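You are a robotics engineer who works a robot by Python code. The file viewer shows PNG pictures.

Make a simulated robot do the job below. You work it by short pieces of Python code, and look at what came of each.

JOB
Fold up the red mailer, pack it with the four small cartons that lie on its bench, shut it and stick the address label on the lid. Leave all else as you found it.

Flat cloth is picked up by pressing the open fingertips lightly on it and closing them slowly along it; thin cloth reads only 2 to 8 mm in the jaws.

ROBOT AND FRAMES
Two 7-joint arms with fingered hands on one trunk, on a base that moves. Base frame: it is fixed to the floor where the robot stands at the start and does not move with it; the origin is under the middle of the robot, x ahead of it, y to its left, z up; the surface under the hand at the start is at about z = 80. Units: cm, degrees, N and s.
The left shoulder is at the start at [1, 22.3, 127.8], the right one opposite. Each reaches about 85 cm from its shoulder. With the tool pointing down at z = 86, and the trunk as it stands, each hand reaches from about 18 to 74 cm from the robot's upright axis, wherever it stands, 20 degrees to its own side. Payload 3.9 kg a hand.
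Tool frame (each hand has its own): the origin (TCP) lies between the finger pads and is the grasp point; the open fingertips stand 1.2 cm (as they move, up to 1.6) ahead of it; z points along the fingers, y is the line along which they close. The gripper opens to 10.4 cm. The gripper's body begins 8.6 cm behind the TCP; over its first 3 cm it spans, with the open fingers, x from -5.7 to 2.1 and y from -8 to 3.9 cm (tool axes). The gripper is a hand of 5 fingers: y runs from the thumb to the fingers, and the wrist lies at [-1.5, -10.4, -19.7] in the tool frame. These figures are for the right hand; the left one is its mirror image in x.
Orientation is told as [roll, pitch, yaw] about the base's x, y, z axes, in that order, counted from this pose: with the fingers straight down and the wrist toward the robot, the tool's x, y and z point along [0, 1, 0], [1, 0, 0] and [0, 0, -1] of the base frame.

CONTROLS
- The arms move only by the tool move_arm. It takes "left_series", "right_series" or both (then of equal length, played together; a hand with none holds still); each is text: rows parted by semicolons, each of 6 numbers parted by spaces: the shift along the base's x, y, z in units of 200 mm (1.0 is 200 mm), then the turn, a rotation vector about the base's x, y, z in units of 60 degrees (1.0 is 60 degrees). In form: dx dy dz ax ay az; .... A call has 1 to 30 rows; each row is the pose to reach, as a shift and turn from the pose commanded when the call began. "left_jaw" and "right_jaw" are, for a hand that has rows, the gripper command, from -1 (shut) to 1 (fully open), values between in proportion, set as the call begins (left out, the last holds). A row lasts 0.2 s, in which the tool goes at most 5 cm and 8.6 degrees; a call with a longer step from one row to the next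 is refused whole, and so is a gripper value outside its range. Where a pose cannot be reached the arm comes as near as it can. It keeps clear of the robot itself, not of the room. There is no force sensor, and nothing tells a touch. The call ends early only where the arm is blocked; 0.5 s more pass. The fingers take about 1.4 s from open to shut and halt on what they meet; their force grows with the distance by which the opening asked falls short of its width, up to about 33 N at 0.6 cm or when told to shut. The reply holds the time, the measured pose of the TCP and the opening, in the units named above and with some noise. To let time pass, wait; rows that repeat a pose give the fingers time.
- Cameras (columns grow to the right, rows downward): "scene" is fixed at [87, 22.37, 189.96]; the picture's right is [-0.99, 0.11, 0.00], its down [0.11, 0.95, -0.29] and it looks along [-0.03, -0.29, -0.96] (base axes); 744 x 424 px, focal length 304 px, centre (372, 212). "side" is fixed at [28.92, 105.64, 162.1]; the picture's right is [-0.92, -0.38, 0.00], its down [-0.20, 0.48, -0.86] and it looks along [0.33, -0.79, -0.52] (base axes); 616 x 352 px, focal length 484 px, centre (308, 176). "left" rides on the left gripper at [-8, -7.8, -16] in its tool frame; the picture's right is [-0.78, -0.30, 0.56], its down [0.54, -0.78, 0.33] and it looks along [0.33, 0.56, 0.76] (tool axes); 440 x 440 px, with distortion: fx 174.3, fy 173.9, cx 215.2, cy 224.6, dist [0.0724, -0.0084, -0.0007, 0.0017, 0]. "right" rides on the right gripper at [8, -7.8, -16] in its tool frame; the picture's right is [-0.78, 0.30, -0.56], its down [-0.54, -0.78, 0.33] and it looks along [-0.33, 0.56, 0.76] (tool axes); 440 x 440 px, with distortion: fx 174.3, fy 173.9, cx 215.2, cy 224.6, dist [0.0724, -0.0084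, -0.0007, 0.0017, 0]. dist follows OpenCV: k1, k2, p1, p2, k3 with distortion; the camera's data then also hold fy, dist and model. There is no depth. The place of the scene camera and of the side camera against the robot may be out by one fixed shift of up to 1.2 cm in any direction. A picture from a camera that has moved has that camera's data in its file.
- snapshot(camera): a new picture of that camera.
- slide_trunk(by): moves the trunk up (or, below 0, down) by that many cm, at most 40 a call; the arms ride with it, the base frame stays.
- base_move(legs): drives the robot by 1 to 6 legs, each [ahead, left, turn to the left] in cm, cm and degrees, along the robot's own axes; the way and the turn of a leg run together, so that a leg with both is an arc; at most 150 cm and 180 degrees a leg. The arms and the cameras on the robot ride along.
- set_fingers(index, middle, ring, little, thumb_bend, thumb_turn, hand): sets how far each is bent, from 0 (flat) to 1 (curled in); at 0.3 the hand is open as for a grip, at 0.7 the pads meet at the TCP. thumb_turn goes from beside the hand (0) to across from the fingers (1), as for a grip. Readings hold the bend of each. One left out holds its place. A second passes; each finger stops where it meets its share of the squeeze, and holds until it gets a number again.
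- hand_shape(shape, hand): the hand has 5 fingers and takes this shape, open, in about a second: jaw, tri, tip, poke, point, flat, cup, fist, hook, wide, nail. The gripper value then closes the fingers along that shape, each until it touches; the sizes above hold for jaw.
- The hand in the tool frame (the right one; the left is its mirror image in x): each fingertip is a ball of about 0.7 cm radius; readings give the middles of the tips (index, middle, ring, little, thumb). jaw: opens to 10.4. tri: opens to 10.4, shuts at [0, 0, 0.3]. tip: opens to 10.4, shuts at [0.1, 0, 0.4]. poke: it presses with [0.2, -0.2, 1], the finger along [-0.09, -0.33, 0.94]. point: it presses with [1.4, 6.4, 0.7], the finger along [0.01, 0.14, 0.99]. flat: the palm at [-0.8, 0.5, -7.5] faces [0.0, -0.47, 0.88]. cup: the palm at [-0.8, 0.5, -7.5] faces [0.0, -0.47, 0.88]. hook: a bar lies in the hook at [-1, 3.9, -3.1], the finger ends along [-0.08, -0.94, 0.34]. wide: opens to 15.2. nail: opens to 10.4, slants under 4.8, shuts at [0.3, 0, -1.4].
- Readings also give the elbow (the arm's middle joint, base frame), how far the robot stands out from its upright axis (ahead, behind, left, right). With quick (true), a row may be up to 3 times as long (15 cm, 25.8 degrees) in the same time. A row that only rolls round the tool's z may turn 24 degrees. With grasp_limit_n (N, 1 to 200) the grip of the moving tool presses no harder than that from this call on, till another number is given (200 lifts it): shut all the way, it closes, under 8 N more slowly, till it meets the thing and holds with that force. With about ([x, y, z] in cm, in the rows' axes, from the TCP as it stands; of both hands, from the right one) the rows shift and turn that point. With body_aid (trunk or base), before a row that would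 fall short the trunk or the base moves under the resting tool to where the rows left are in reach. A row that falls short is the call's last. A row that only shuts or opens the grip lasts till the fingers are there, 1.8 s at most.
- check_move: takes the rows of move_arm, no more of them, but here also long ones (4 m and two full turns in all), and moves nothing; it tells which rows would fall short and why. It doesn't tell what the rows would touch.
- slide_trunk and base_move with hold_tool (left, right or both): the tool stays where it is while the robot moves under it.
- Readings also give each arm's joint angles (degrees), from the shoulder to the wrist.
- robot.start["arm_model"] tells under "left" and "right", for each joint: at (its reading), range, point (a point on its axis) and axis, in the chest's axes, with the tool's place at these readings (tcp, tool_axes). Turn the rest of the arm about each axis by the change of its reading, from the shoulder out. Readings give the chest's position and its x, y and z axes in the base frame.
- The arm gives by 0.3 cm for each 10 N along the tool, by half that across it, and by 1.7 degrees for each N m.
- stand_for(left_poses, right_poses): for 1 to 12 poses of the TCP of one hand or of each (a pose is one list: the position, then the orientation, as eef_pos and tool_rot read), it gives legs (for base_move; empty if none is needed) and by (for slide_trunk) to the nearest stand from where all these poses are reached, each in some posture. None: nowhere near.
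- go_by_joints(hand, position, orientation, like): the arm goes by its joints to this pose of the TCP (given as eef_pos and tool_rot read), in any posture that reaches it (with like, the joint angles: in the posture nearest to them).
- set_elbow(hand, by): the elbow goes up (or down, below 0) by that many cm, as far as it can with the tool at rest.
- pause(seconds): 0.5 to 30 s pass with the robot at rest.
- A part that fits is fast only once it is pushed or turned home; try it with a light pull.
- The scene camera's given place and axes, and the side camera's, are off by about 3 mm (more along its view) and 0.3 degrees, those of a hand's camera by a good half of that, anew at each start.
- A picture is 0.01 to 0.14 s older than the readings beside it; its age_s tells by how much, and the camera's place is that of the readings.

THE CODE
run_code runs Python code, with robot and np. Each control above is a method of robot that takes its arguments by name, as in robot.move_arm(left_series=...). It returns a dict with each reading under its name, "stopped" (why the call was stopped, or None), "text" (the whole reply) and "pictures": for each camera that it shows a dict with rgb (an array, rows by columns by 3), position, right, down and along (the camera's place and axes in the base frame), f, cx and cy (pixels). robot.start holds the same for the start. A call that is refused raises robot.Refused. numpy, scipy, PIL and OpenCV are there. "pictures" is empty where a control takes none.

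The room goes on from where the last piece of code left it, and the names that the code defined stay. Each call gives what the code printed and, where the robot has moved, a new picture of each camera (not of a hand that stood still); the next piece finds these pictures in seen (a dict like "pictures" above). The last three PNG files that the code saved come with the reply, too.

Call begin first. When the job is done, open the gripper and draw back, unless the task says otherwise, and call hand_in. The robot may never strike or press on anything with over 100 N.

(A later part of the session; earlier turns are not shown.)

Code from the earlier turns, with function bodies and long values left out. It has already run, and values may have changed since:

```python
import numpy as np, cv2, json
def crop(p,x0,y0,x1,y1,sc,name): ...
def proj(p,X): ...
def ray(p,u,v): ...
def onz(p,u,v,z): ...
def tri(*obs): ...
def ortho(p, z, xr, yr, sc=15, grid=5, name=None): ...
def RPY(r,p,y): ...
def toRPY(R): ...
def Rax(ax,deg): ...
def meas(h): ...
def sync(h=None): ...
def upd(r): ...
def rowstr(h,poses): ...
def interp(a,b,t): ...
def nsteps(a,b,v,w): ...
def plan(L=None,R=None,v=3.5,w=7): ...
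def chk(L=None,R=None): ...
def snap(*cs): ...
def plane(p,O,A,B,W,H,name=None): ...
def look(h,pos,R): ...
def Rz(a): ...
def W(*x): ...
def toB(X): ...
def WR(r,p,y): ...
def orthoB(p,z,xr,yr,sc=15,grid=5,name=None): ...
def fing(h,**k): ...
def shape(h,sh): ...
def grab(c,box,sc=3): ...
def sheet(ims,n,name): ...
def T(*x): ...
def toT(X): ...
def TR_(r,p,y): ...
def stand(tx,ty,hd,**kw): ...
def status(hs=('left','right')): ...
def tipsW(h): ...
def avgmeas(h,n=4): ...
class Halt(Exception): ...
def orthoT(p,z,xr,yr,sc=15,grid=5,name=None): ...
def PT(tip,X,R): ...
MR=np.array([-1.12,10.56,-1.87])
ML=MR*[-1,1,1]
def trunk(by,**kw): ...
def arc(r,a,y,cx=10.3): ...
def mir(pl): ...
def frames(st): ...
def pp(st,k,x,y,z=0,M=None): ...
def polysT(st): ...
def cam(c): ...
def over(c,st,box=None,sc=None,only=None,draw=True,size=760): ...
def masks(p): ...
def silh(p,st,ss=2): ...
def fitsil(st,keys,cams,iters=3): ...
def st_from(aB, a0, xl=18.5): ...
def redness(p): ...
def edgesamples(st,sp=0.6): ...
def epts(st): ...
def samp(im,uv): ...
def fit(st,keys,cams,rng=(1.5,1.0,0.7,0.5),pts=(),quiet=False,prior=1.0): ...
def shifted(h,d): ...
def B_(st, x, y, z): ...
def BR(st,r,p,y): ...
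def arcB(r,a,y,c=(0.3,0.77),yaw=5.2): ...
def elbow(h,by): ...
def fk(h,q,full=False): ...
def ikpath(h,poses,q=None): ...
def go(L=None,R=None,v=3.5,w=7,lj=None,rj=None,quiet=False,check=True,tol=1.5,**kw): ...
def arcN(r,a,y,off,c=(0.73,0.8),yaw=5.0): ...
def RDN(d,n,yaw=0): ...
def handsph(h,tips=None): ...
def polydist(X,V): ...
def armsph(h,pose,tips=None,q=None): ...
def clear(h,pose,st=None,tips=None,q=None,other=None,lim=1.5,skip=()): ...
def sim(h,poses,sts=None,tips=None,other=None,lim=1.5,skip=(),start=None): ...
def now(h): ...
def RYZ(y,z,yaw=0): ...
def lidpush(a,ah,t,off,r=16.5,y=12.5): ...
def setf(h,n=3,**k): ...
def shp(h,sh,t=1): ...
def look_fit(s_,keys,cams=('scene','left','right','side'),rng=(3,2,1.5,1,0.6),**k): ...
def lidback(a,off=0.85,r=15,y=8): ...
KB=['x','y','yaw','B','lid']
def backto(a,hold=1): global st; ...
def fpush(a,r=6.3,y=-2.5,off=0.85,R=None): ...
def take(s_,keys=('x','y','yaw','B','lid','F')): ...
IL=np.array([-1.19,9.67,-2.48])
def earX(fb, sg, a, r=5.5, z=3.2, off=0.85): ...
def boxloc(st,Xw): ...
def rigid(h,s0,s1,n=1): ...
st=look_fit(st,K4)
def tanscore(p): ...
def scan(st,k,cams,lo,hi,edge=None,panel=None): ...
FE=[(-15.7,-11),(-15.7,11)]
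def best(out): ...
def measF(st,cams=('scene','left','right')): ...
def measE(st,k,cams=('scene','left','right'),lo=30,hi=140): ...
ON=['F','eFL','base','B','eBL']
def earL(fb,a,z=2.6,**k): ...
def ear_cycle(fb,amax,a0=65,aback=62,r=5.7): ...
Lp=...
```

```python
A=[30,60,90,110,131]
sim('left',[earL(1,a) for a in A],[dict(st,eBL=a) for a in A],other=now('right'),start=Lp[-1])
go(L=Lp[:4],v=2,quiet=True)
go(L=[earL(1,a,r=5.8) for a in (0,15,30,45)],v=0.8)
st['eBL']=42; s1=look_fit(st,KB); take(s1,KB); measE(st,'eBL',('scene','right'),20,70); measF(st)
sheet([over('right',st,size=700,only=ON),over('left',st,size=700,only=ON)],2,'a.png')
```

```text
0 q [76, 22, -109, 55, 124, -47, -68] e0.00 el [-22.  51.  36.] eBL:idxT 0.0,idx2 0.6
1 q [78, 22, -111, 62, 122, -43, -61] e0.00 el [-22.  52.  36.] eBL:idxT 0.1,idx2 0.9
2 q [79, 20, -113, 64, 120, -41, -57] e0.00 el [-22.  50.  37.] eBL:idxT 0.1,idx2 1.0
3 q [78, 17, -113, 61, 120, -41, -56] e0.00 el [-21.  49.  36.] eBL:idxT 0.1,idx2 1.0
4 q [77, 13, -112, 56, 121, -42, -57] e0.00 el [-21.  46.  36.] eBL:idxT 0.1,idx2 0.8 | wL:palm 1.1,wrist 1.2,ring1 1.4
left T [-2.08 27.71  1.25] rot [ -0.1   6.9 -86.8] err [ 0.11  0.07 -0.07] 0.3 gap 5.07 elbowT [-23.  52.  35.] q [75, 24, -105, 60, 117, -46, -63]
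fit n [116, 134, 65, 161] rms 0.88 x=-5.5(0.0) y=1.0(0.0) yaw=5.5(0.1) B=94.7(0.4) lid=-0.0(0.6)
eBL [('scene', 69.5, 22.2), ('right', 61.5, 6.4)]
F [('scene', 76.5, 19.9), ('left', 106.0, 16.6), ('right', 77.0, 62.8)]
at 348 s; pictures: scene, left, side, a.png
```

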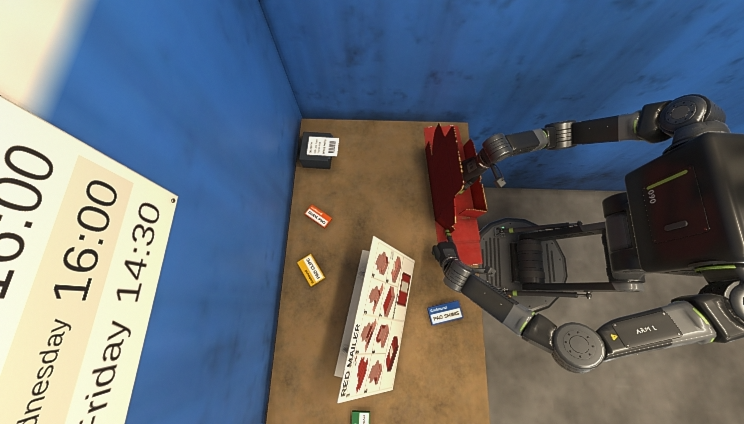

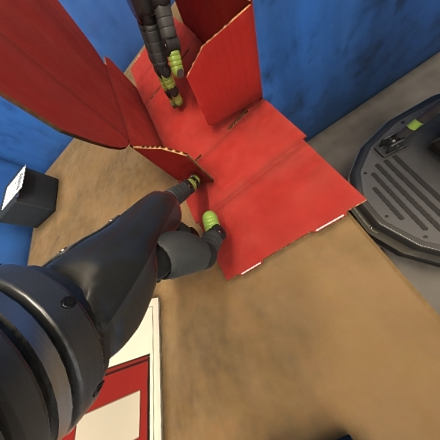

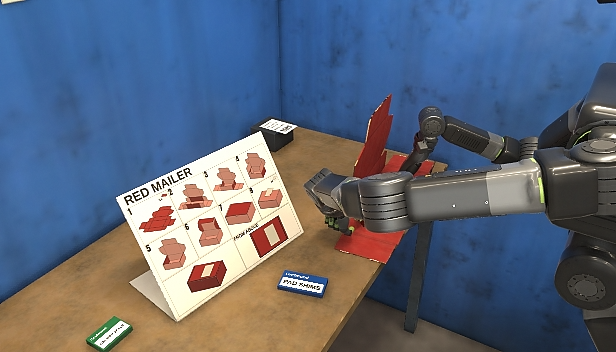

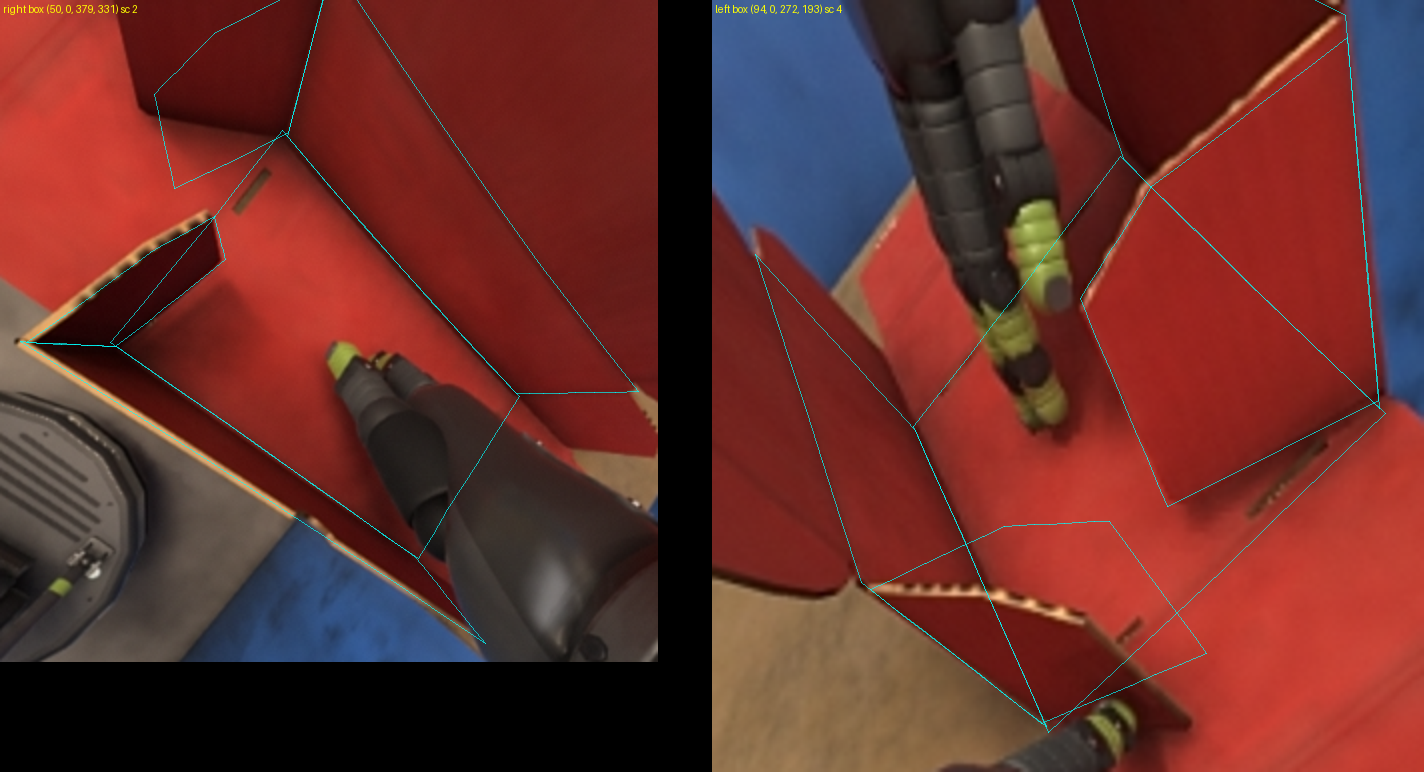

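```python
def ear_cycle(fb,amax,a0=65,aback=62,r=5.7):
    k='eFL' if fb<0 else 'eBL'; cams=('scene','right') if fb<0 else ('left',)
    go(L=[earL(fb,a,r=r) for a in np.linspace(a0,amax,int((amax-a0)/13)+2)],v=0.9,quiet=True); upd(robot.pause(seconds=1.5))
    take(look_fit(dict(st,**{k:amax-5}),KB),KB); measF(st); s_=dict(st); measE(s_,k,cams,amax-30,amax+10)
    i1=over('left',s_,size=600,only=ON)
    go(L=[earL(fb,a,r=r) for a in np.linspace(amax,aback,6)[1:]],v=1.2,quiet=True)
    take(look_fit(dict(st,**{k:90}),KB),KB); measF(st); measE(st,k,cams,60,125)
    sheet([i1,over('right',st,size=600,only=ON),over('left',st,size=600,only=ON)],3,'b.png')
st['B']=89
ear_cycle(1,131,a0=58)
```

```text
fit n [112, 132, 80, 173] rms 0.84 x=-5.5(0.0) y=1.1(0.0) yaw=5.5(0.1) B=89.4(0.5) lid=0.4(0.8)
F [('scene', 75.5, 22.3), ('left', 77.0, 49.9), ('right', 77.0, 66.3)]
eBL [('left', 133.0, 27.6)]
fit n [112, 151, 72, 165] rms 0.88 x=-5.5(0.0) y=1.0(0.0) yaw=5.4(0.1) B=88.0(0.4) lid=1.8(0.6)
F [('scene', 76.0, 19.2), ('left', 76.0, 26.7), ('right', 77.0, 66.0)]
eBL [('left', 101.0, 37.7)]
at 355 s; pictures: scene, left, side
```

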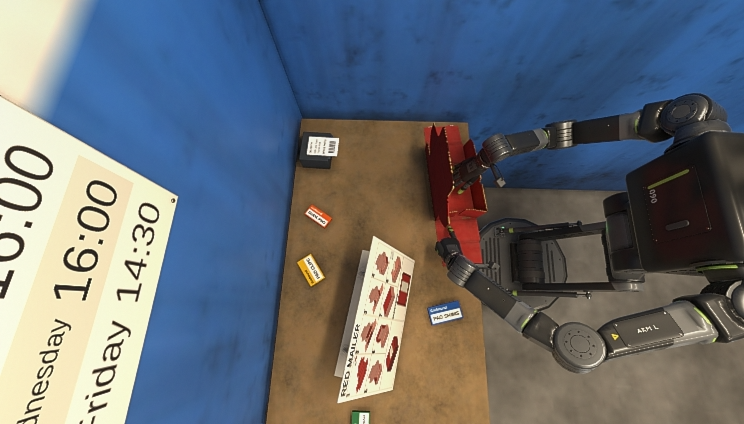

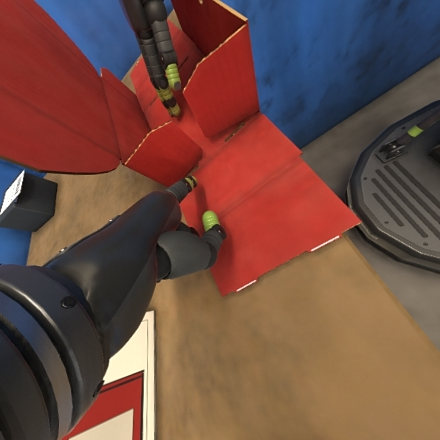

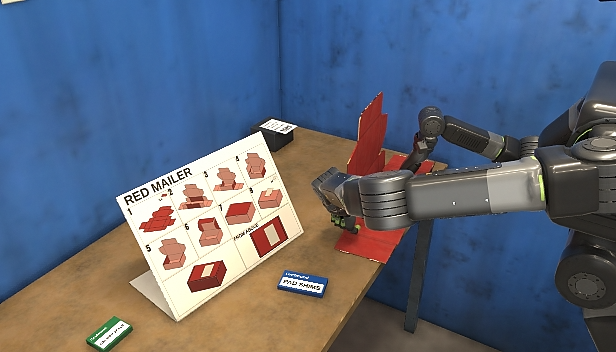

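```python
st['B']=88.5
def wallpush(a,y=8,r=6.3):
    c,s_=np.cos(np.radians(a)),np.sin(np.radians(a))
    return PT(IL,B_(st,-7.65-r*c-0.85*s_,y,0.15+r*s_-0.85*c),BR(st,0,-12,-55))
Lp=[PT(IL,B_(st,1,18,4),BR(st,0,7,-88)),PT(IL,B_(st,-11,17,6),BR(st,0,-5,-70)),wallpush(65,y=12),wallpush(70)]
sim('left',Lp,st,other=now('right'))
go(L=Lp,v=2.5,quiet=True)
go(L=[wallpush(80),wallpush(94)],v=0.6,quiet=True); snap('scene','left','right'); measF(st)
go(L=[wallpush(75)],v=1,quiet=True); snap('scene','left','right'); measF(st); measE(st,'eFL',('scene','right'))
def eartrim(fb,a,z=6.9,r=4.6):
    return PT(IL,B_(st,*earX(fb,1,a,r=r,z=z,off=-1.0)),BR(st,0,38,-75 if fb<0 else -50))
for fb in(-1,1): sim('left',[eartrim(fb,112,z=10),eartrim(fb,112),eartrim(fb,93)],[st,st,dict(st,eFL=93,eBL=93)],other=now('right'))
```

```text
0 q [79, 32, -111, 77, 110, -38, -48] e0.00 el [-24.  57.  38.] 
1 q [68, 48, -111, 117, 32, -28, 36] e0.00 el [-30.  64.  35.] 
2 q [44, 40, -93, 118, 2, -45, 58] e0.00 el [-34.  61.  25.] F:idxT 1.4 | eFL:idxT 1.4
3 q [46, 32, -93, 114, 4, -48, 57] e0.00 el [-32.  57.  24.] F:idxT 0.8,idx2 1.3
F [('scene', 89.5, 25.0), ('left', 91.0, 39.5), ('right', 90.5, 58.7)]
F [('scene', 92.0, 22.8), ('left', 90.5, 33.2), ('right', 90.5, 43.6)]
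eFL [('scene', 97.5, 31.8), ('right', 97.5, 30.8)]
0 q [82, 8, -93, 77, 83, -85, 3] e0.00 el [-20.  43.  39.] 
1 q [79, 8, -94, 75, 81, -83, 2] e0.00 el [-21.  43.  38.] eFL:idx2 1.0
2 q [80, 10, -94, 77, 81, -83, 1] e0.00 el [-21.  44.  38.] eFL:idx2 -0.0,idxT 0.4
0 q [79, 5, -86, 63, 79, -89, 17] e0.00 el [-21.  41.  38.] wL:lit1 0.5,palm 0.6
1 q [76, 4, -87, 61, 77, -86, 16] e0.00 el [-21.  41.  36.] eBL:idx2 0.6,idxT 1.2 | wL:lit1 0.6,palm 0.6 | other:cam 2.9
2 q [76, 7, -87, 66, 77, -86, 18] e0.00 el [-21.  43.  36.] eBL:idx2 -0.1,idxT 0.4 | wL:lit1 1.2,palm 1.3 | other:cam 3.1
at 361 s; pictures: scene, left, side
```

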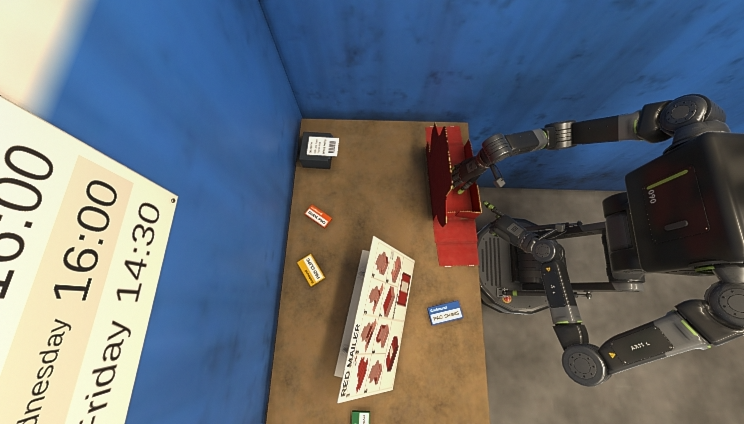

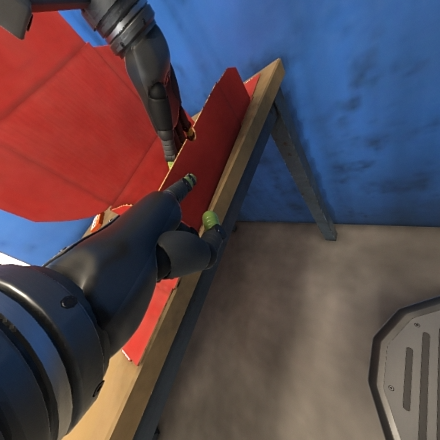

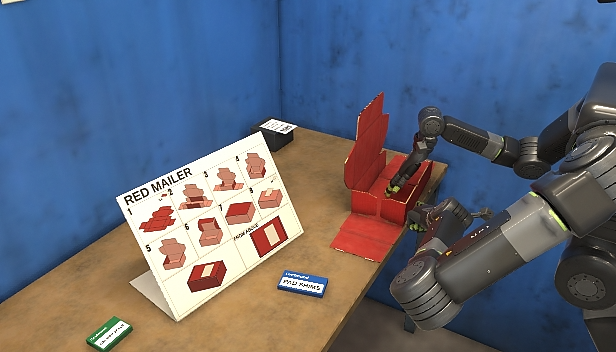

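```python
def eartrim(fb,a,z=6.7,r=5.0):
    return PT(IL,B_(st,*earX(fb,1,a,r=r,z=z,off=-1.0)),BR(st,0,38,-75) if fb<0 else BR(st,0,32,-45))
sim('left',[eartrim(1,112,z=10),eartrim(1,112),eartrim(1,95)],[st,st,dict(st,eFL=93,eBL=93)],other=now('right'))
go(L=[PT(IL,B_(st,-11,13,11),BR(st,0,5,-65)),PT(IL,B_(st,-4,11,12),BR(st,0,30,-75)),eartrim(-1,112,z=10)],quiet=True)
go(L=[eartrim(-1,112),eartrim(-1,94),eartrim(-1,108),eartrim(-1,108,z=10.5)],v=0.8,quiet=True)
go(L=[eartrim(1,114,z=10.5)],quiet=True)
go(L=[eartrim(1,114),eartrim(1,95),eartrim(1,110),eartrim(1,110,z=10.5)],v=0.8,quiet=True)
go(L=[PT(IL,B_(st,0,20,10),BR(st,0,20,-70))],quiet=True)
take(look_fit(st,KB),KB); measF(st); measE(st,'eFL'); measE(st,'eBL',('left',))
sheet([over('right',st,size=700,only=ON),over('left',st,size=700,only=ON)],2,'a.png')
```

```text
0 q [76, 10, -84, 74, 73, -85, 27] e0.00 el [-21.  44.  36.] 
1 q [73, 9, -85, 72, 71, -82, 26] e0.00 el [-21.  44.  34.] eBL:idx2 0.5,idxT 1.3 | other:cam 1.6
2 q [73, 12, -85, 76, 71, -82, 28] e0.00 el [-22.  46.  34.] eBL:idx2 0.0,idxT 0.5 | other:cam 2.1
fit n [129, 188, 139, 149] rms 1.21 x=-5.3(0.0) y=1.3(0.0) yaw=3.7(0.1) B=89.7(0.5) lid=0.2(0.7)
F [('scene', 88.0, 17.7), ('left', 87.5, 45.2), ('right', 87.5, 54.3)]
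eFL [('scene', 100.5, 25.9), ('left', 100.5, 34.2), ('right', 100.5, 56.8)]
eBL [('left', 98.5, 40.9)]
at 373 s; pictures: scene, left, side, a.png
```

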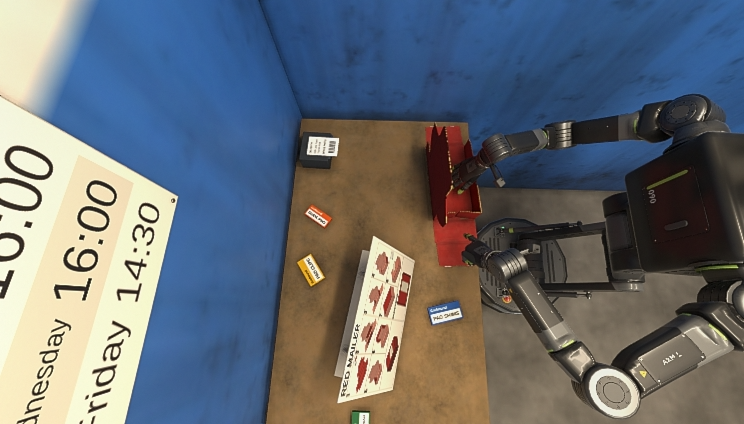

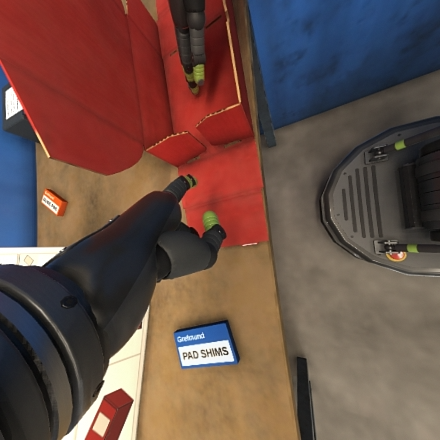

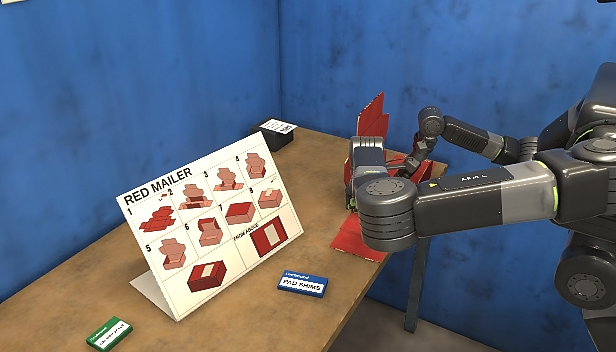

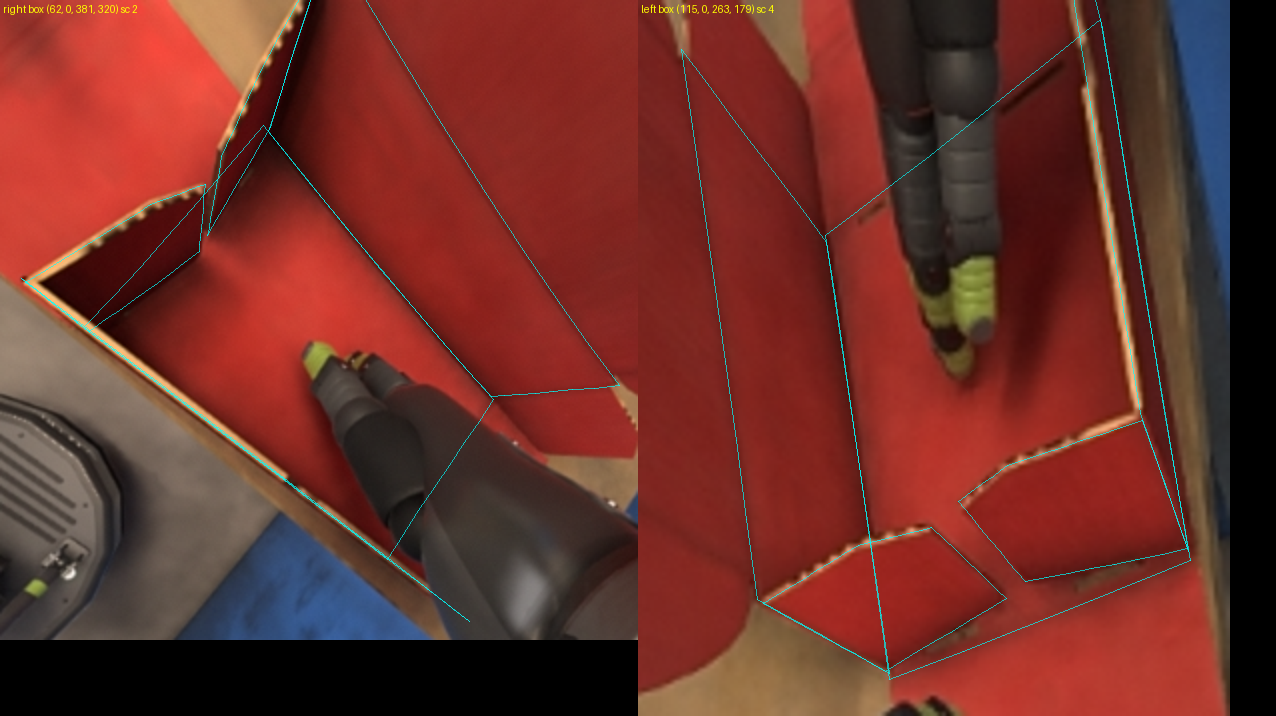

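```python
st.update(x=-5.5,y=1.05,yaw=5.2,F=89)
go(L=[PT(IL,B_(st,-3,12,12),BR(st,0,30,-75)),eartrim(-1,112,z=10)],quiet=True)
go(L=[eartrim(-1,112),eartrim(-1,98),eartrim(-1,84)],v=0.8,quiet=True); snap('right','scene'); s_=dict(st); measE(s_,'eFL',('right','scene'))
go(L=[eartrim(-1,98),eartrim(-1,108),eartrim(-1,108,z=10.5)],v=0.8,quiet=True)
go(L=[eartrim(1,112,z=10.5)],quiet=True)
go(L=[eartrim(1,112),eartrim(1,98),eartrim(1,85)],v=0.8,quiet=True); snap('right','left'); measE(s_,'eBL',('right','left'))
go(L=[eartrim(1,98),eartrim(1,108),eartrim(1,108,z=10.5)],v=0.8,quiet=True)
go(L=[PT(IL,B_(st,0,20,10),BR(st,0,20,-70))],quiet=True)
take(look_fit(st,KB,rng=(1,0.6,0.5)),KB); measF(st); measE(st,'eFL'); measE(st,'eBL',('left','right'))
sheet([over('right',st,size=700,only=ON),over('left',st,size=700,only=ON)],2,'a.png')
```

```text
eFL [('right', 80.5, 22.7), ('scene', 67.5, 15.4)]
eBL [('right', 96.5, 21.0), ('left', 86.0, 15.5)]
fit n [127, 190, 132, 154] rms 1.24 x=-5.3(0.0) y=1.4(0.0) yaw=3.7(0.1) B=90.0(0.5) lid=-0.1(0.7)
F [('scene', 88.5, 16.9), ('left', 87.5, 43.1), ('right', 87.5, 61.1)]
eFL [('scene', 91.5, 23.4), ('left', 89.0, 33.7), ('right', 92.0, 50.3)]
eBL [('left', 88.5, 45.3), ('right', 89.5, 26.0)]
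at 387 s; pictures: scene, side, a.png
```

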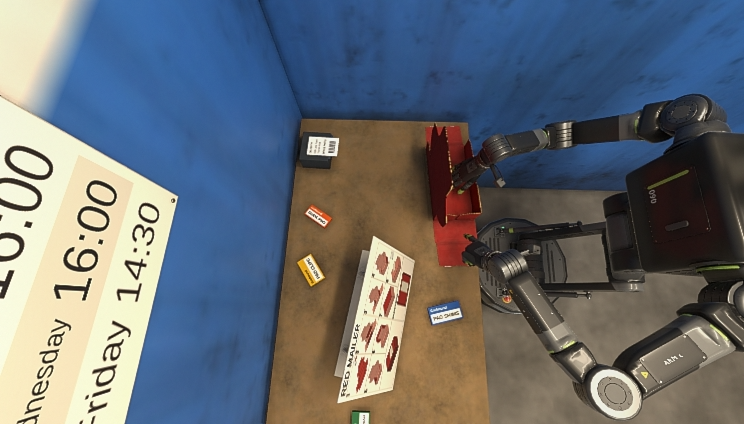

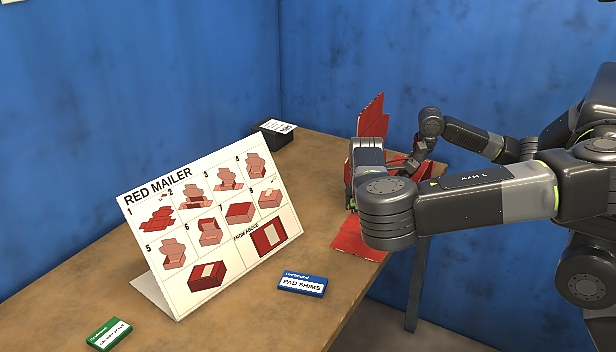

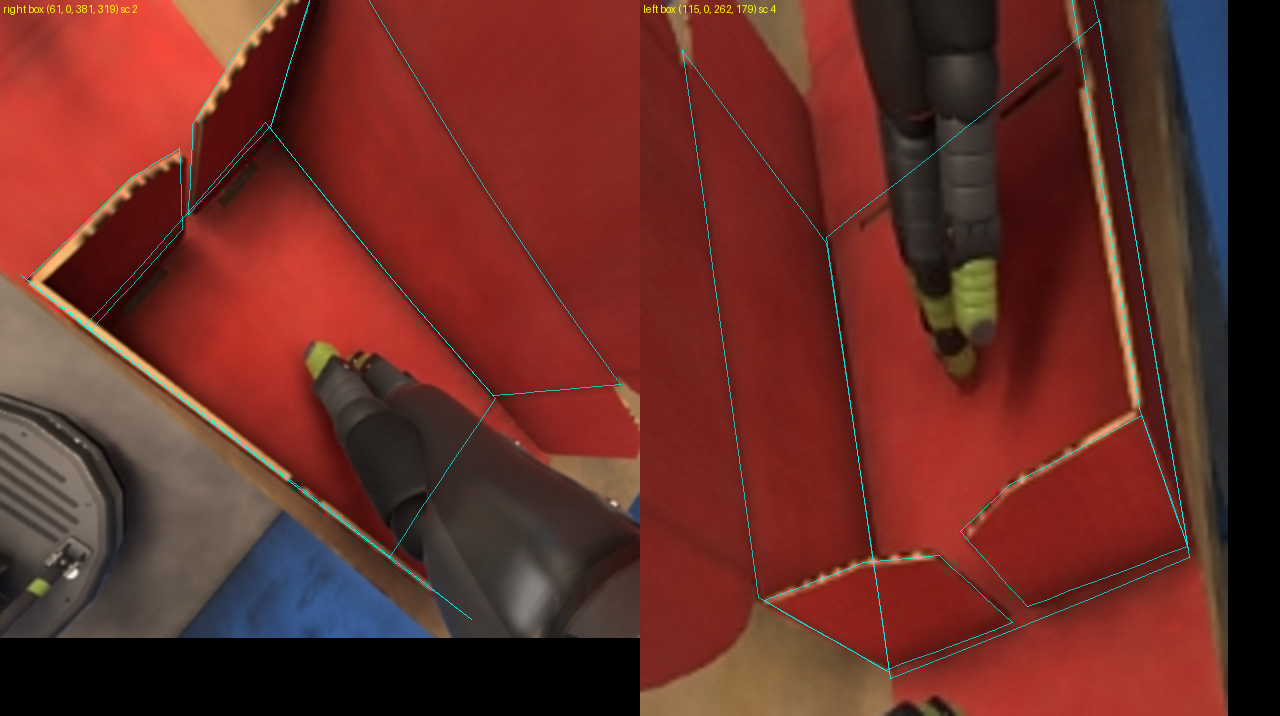

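```python
for c in ['scene','left','right','side']: s_=fit(dict(st,yaw=5),['x','y','yaw'],[c],rng=(1.5,1,0.6))
sheet([over('scene',st,size=700),over('left',st,size=700),orthoT(cam('left'),0.2,(-18,8),(5,34),24,2),orthoT(cam('scene'),0.2,(-18,8),(5,34),24,2)],2,'a.png')
```

```text
fit n [134] rms 0.56 x=-5.3(0.0) y=1.3(0.1) yaw=3.3(0.1)
fit n [191] rms 0.49 x=-5.5(0.0) y=1.5(0.0) yaw=3.7(0.1)
fit n [129] rms 0.97 x=-4.9(0.0) y=1.1(0.1) yaw=3.1(0.2)
fit n [157] rms 0.69 x=-5.0(0.0) y=0.8(0.1) yaw=3.6(0.1)
at 387 s; pictures: a.png
```

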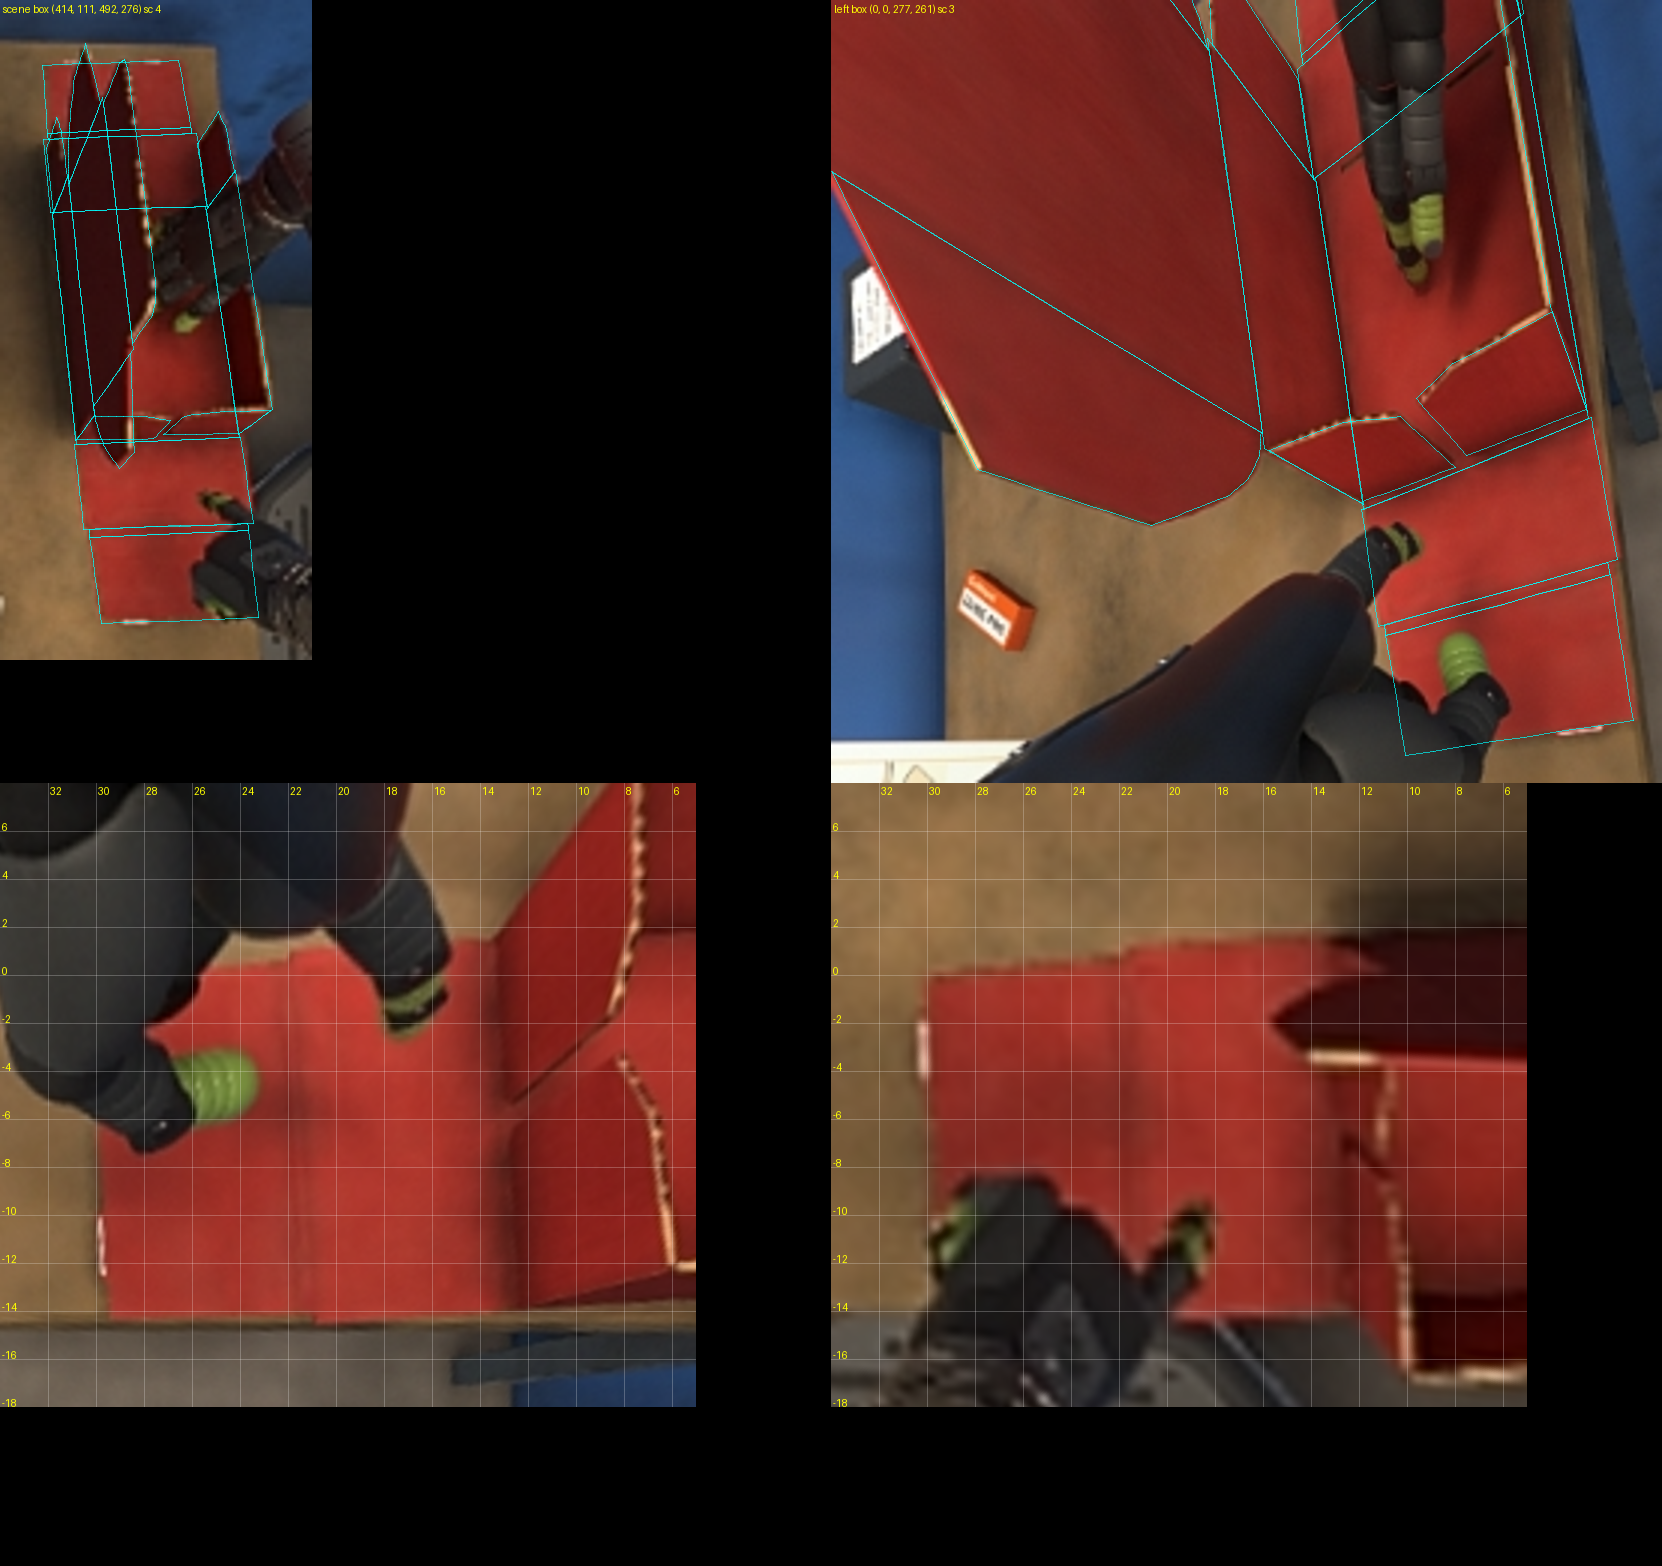

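```python
st.update(x=-5.35,y=1.35,yaw=3.6,F=88)
Rr=BR(st,0,24,3)
go(R=[shifted('right',[0,0,3.5]),PT(MR,B_(st,1.8,-6,2.5),Rr)],v=1.5,quiet=True)
Rl=BR(st,0,10,-50)
go(L=PT(IL,B_(st,0,25,3),Rl),quiet=True)
go(L=PT(IL,B_(st,0,25,0.2),Rl),R=PT(MR,B_(st,1.8,-6,0.1),Rr),v=0.7)
tgt=dict(x=-8.6,y=1.5,yaw=4)
go(L=rigid('left',st,tgt,4),R=rigid('right',st,tgt,4),v=0.8,quiet=True)
go(L=shifted('left',[0,0,4]),R=shifted('right',[0,0,2]),v=1.5,quiet=True)
take(look_fit(dict(st,**tgt),KB),KB); measF(st)
sheet([over('scene',st,size=700),over('left',st,size=700)],2,'a.png')
```

```text
left T [-12.79  34.33  -0.34] rot [ -0.1   8.6 -46.7] err [0.13 0.   0.22] 1.4 gap 5.24 elbowT [-31.  64.  33.] q [62, 48, -96, 101, 54, -41, 22]
right T [-13.53  -4.58   3.12] rot [-0.4 23.1  6.5] err [0.11 0.03 0.43] 1.0 gap 9.62 elbowT [-43. -16.  17.] q [22, 24, -21, 98, 28, -96, 14]
fit n [122, 83, 130, 188] rms 0.94 x=-8.1(0.0) y=1.1(0.0) yaw=5.8(0.1) B=92.2(0.6) lid=-0.2(0.8)
F [('scene', 85.5, 22.2), ('left', 109.5, 1.3), ('right', 83.5, 71.2)]
at 394 s; pictures: scene, right, left, side, a.png
```

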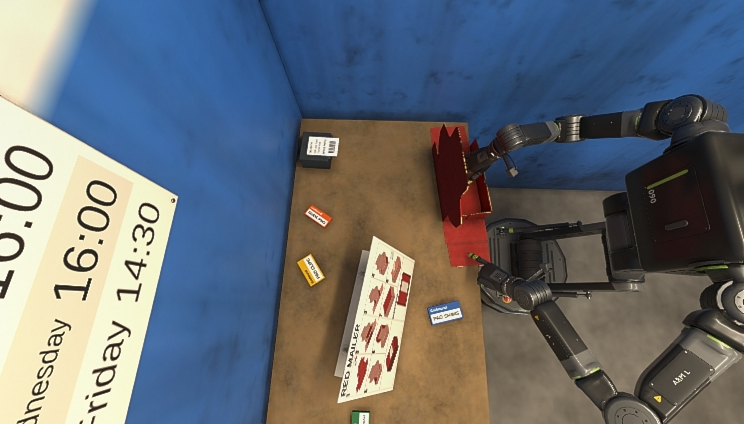

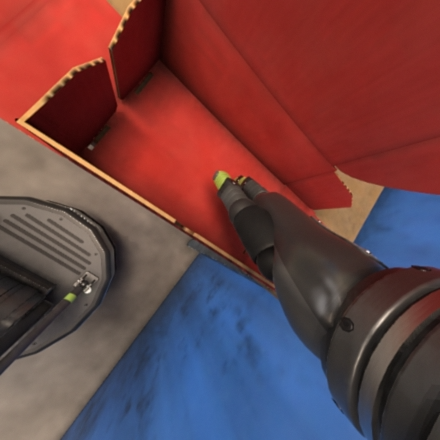

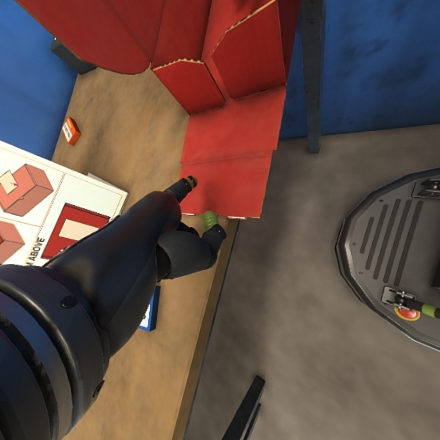

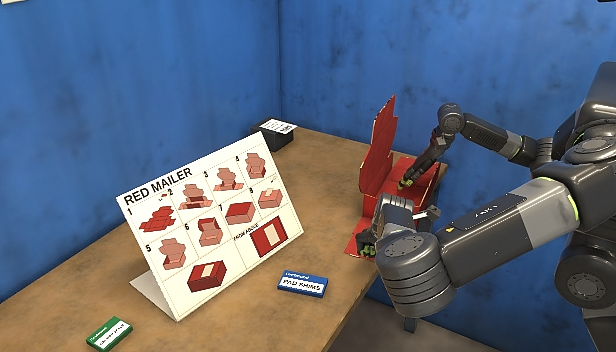

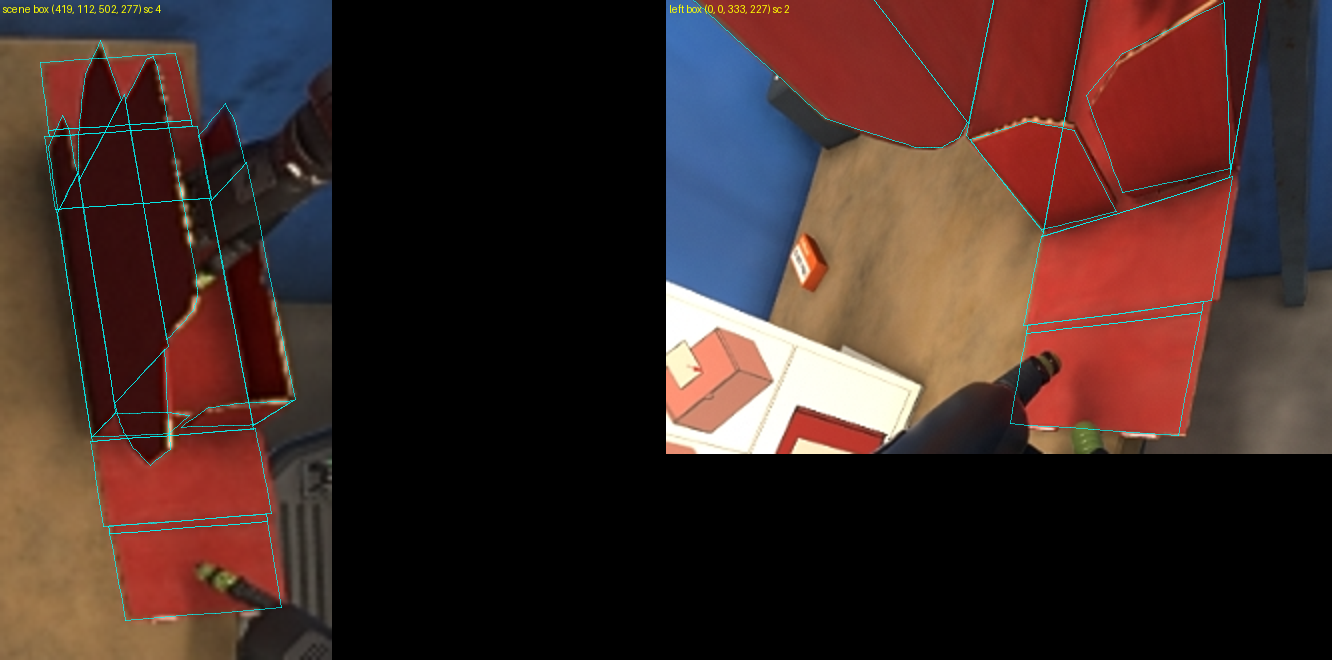

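```python
st.update(x=-8.3,y=1.2)
Rr=BR(st,0,33,3)
go(R=PT(MR,B_(st,1.5,-6,2.2),Rr),quiet=True); go(R=PT(MR,B_(st,1.2,-6,-0.8),Rr),v=0.6,quiet=True)
def lidbackI(a,r=15,y=8):
    c,s_=np.cos(np.radians(a)),np.sin(np.radians(a))
    return PT(IL,B_(st,7.65+r*c-0.85*s_,y,0.15+r*s_+0.85*c),BR(st,0,-15,-45))
Lp=[PT(IL,B_(st,-2,18,15),BR(st,0,-5,-50)),lidbackI(100),lidbackI(86)]
sim('left',Lp,st,other=now('right'))
go(L=Lp[:2],quiet=True); go(L=Lp[2],v=0.7,quiet=True); go(L=[lidbackI(100),PT(IL,B_(st,-9,15,13),BR(st,0,-12,-62)),wallpush(65,y=11)],v=3,quiet=True)
go(L=[wallpush(80),wallpush(95)],v=0.7,quiet=True); go(L=[wallpush(75)],v=1,quiet=True)
go(L=PT(IL,B_(st,-8,27,9),BR(st,0,-15,-60)),quiet=True)
shp('left','flat')
take(look_fit(dict(st,B=86,F=89),KB),KB); measF(st); measE(st,'eFL'); measE(st,'eBL',('left','right'))
sheet([over('right',st,size=700),over('left',st,size=700)],2,'a.png')
```

```text
0 q [61, 50, -87, 128, 34, -55, 47] e0.00 el [-32.  65.  33.] 
1 q [56, 31, -84, 110, 18, -53, 56] e0.00 el [-28.  56.  28.] 
2 q [59, 30, -84, 104, 23, -49, 53] e0.00 el [-27.  56.  29.] lid:idx2 -0.8,idxT -0.2,idx1 0.9 | wL:lit1 -0.0,idx2 0.5,ring1 0.6
left flat [0.0, 0.0, 0.0, 0.0, 0.32, 0.0] [[-1.14, 9.59, -2.47], [1.11, 10.57, -1.94], [3.3, 9.73, -2.39], [5.49, 7.53, -3.6], [-4.24, 5.61, -4.64]]
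fit n [132, 147, 192, 205] rms 0.67 x=-7.8(0.0) y=1.3(0.0) yaw=4.2(0.1) B=85.7(0.5) lid=1.8(0.7)
F [('scene', 87.5, 30.5), ('left', 90.0, 34.9), ('right', 87.5, 57.1)]
eFL [('scene', 88.5, 27.6), ('left', 113.5, 17.2), ('right', 91.0, 51.4)]
eBL [('left', 89.5, 25.6), ('right', 88.5, 1.6)]
at 410 s; pictures: scene, right, left, side, a.png
```

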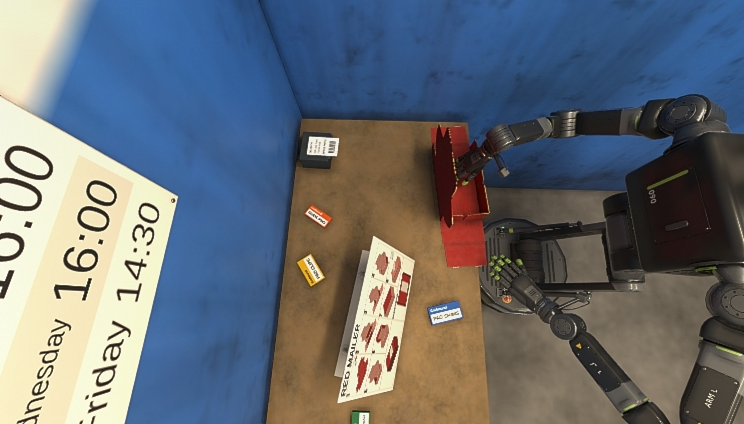

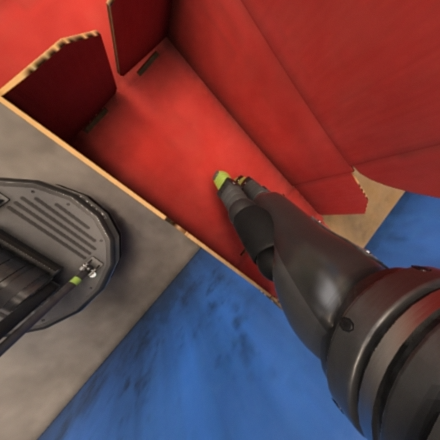

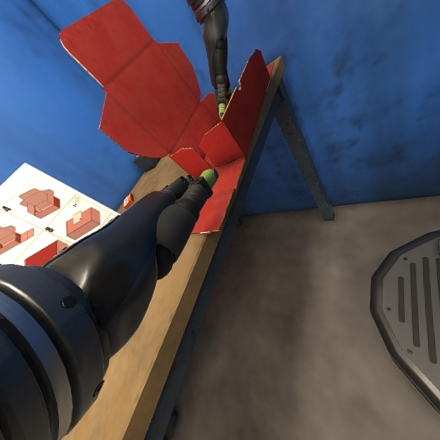

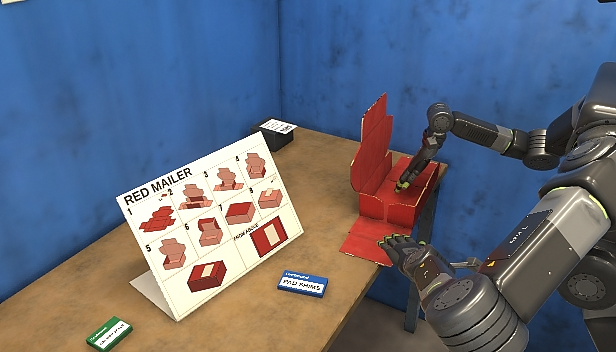

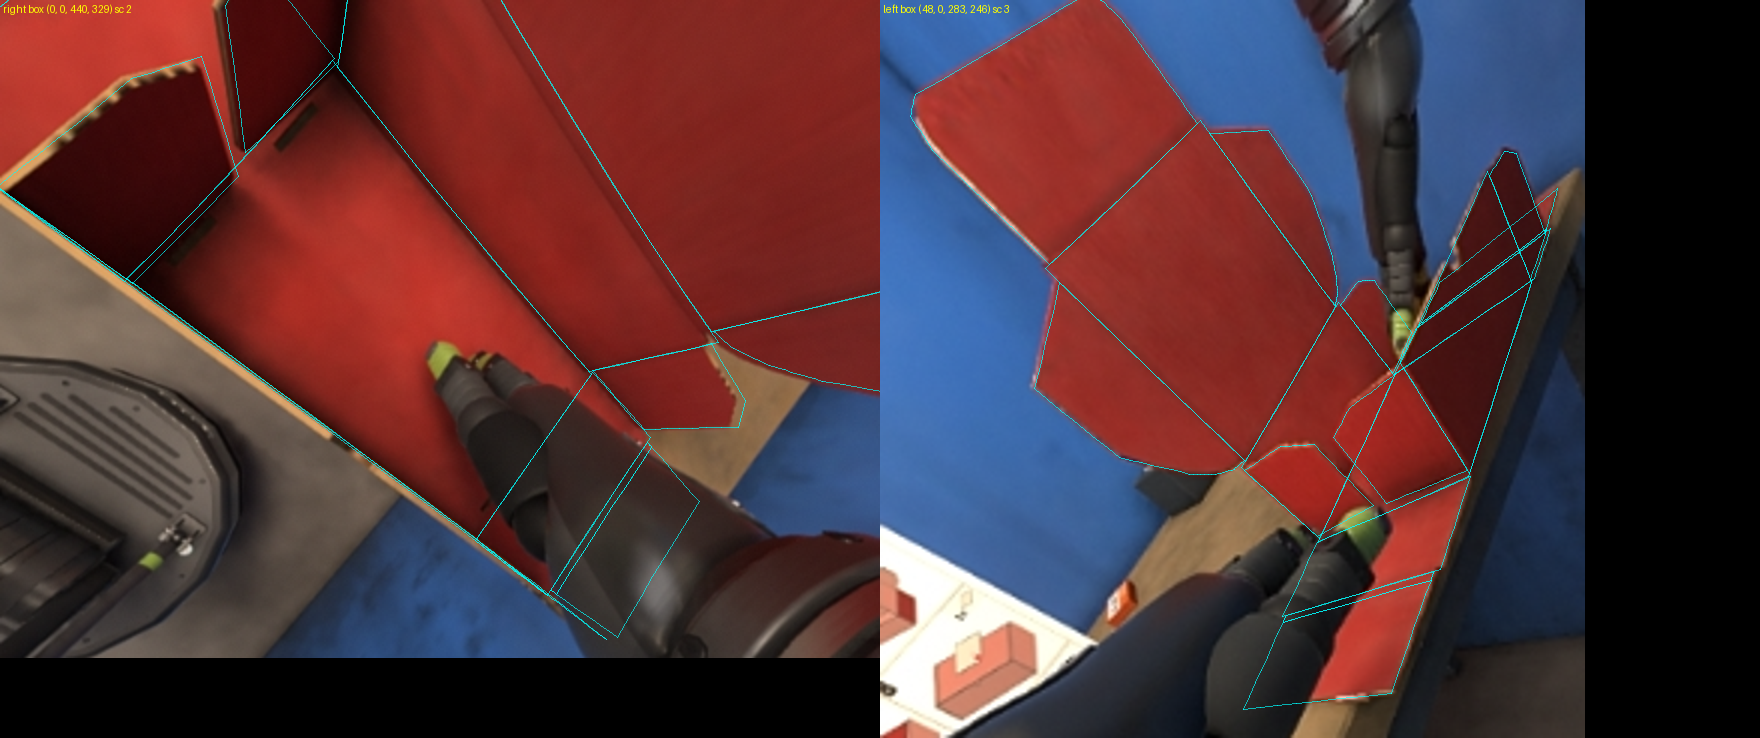

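```python
st['eFL']=90
def sidepush(a,x,yaw,pitch,r=14.3,off=0.9,sg=1,tip=None):
    c,s_=np.cos(np.radians(a)),np.sin(np.radians(a))
    return PT((ML if sg>0 else MR) if tip is None else tip,B_(st,x,sg*(11.95+r*c+off*s_),0.15+r*s_-off*c),BR(st,0,pitch,-sg*yaw))
SP=[(-3,-6.1,35,-32),(0,-6.1,35,-32),(8,-6.0,35,-32),(16,-5,42,-32),(26,-3.5,55,-30),(38,-2,70,-28),(52,-1,82,-24),(66,-0.5,88,-20),(80,-0.5,90,-15),(90,-0.5,90,-12)]
Lp=[PT(ML,B_(st,-10,26.3,5),BR(st,0,-30,-38)),PT(ML,B_(st,-10,26.3,-1.5),BR(st,0,-32,-35))]+[sidepush(*x) for x in SP]
sim('left',Lp,[st,st]+[dict(st,sL=max(0,x[0])) for x in SP],other=now('right'),lim=1.2)
r=chk(L=Lp)
```

```text
0 q [-13, 50, -52, 119, -60, -27, 88] e0.00 el [-55.  67.  22.] 
1 q [-17, 38, -47, 102, -89, -22, 111] e0.00 el [-59.  62.  18.] 
2 q [-12, 37, -45, 100, -84, -18, 108] e0.00 el [-57.  61.  17.] table:ringT 0.4,midT 0.8 | iL:mid2 0.6,midT 0.7,ringT 0.8
3 q [-13, 37, -45, 101, -80, -18, 104] e0.00 el [-57.  62.  17.] table:ringT 0.5,midT 0.8 | iL:mid2 -0.1,midT -0.0,ringT 0.0
4 q [-13, 40, -45, 106, -70, -19, 95] e0.00 el [-56.  62.  18.] table:ringT 0.9,midT 1.2 | iL:midT -0.0,mid2 0.0,ringT 0.4
5 q [-8, 45, -46, 108, -64, -13, 94] e0.00 el [-54.  65.  20.] iL:idxT -0.2,midT -0.0,mid2 0.2
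6 q [7, 54, -54, 107, -54, -1, 92] e0.00 el [-48.  68.  24.] iL:idxT -0.1,midT -0.0,idx2 0.3
7 q [26, 57, -63, 101, -51, 18, 95] e0.00 el [-42.  68.  27.] iL:midT 0.0,idxT 0.2,mid2 0.6
8 q [42, 54, -70, 95, -56, 33, 103] e0.00 el [-37.  67.  29.] iL:midT 0.0,idxT 0.6,mid2 0.9
9 q [52, 50, -75, 93, -61, 40, 111] e0.00 el [-34.  65.  30.] iL:midT 0.0,idxT 0.9,ringT 0.9
10 q [60, 46, -80, 94, -69, 41, 123] e0.00 el [-31.  64.  32.] iL:midT 0.0,ringT 0.9,idxT 1.1
11 q [65, 43, -84, 95, -75, 41, 132] e0.00 el [-29.  62.  33.] iL:midT 0.1,ringT 1.0,idxT 1.1
every row is in reach
left fingertips at the last pose, as now bent (base frame): [[49.0, -2.3, 94.8], [51.2, -3.5, 94.4], [53.4, -2.7, 94.7], [55.8, -0.4, 95.4], [46.2, 2.2, 96.1]]
at 410 s; pictures: scene, side
```

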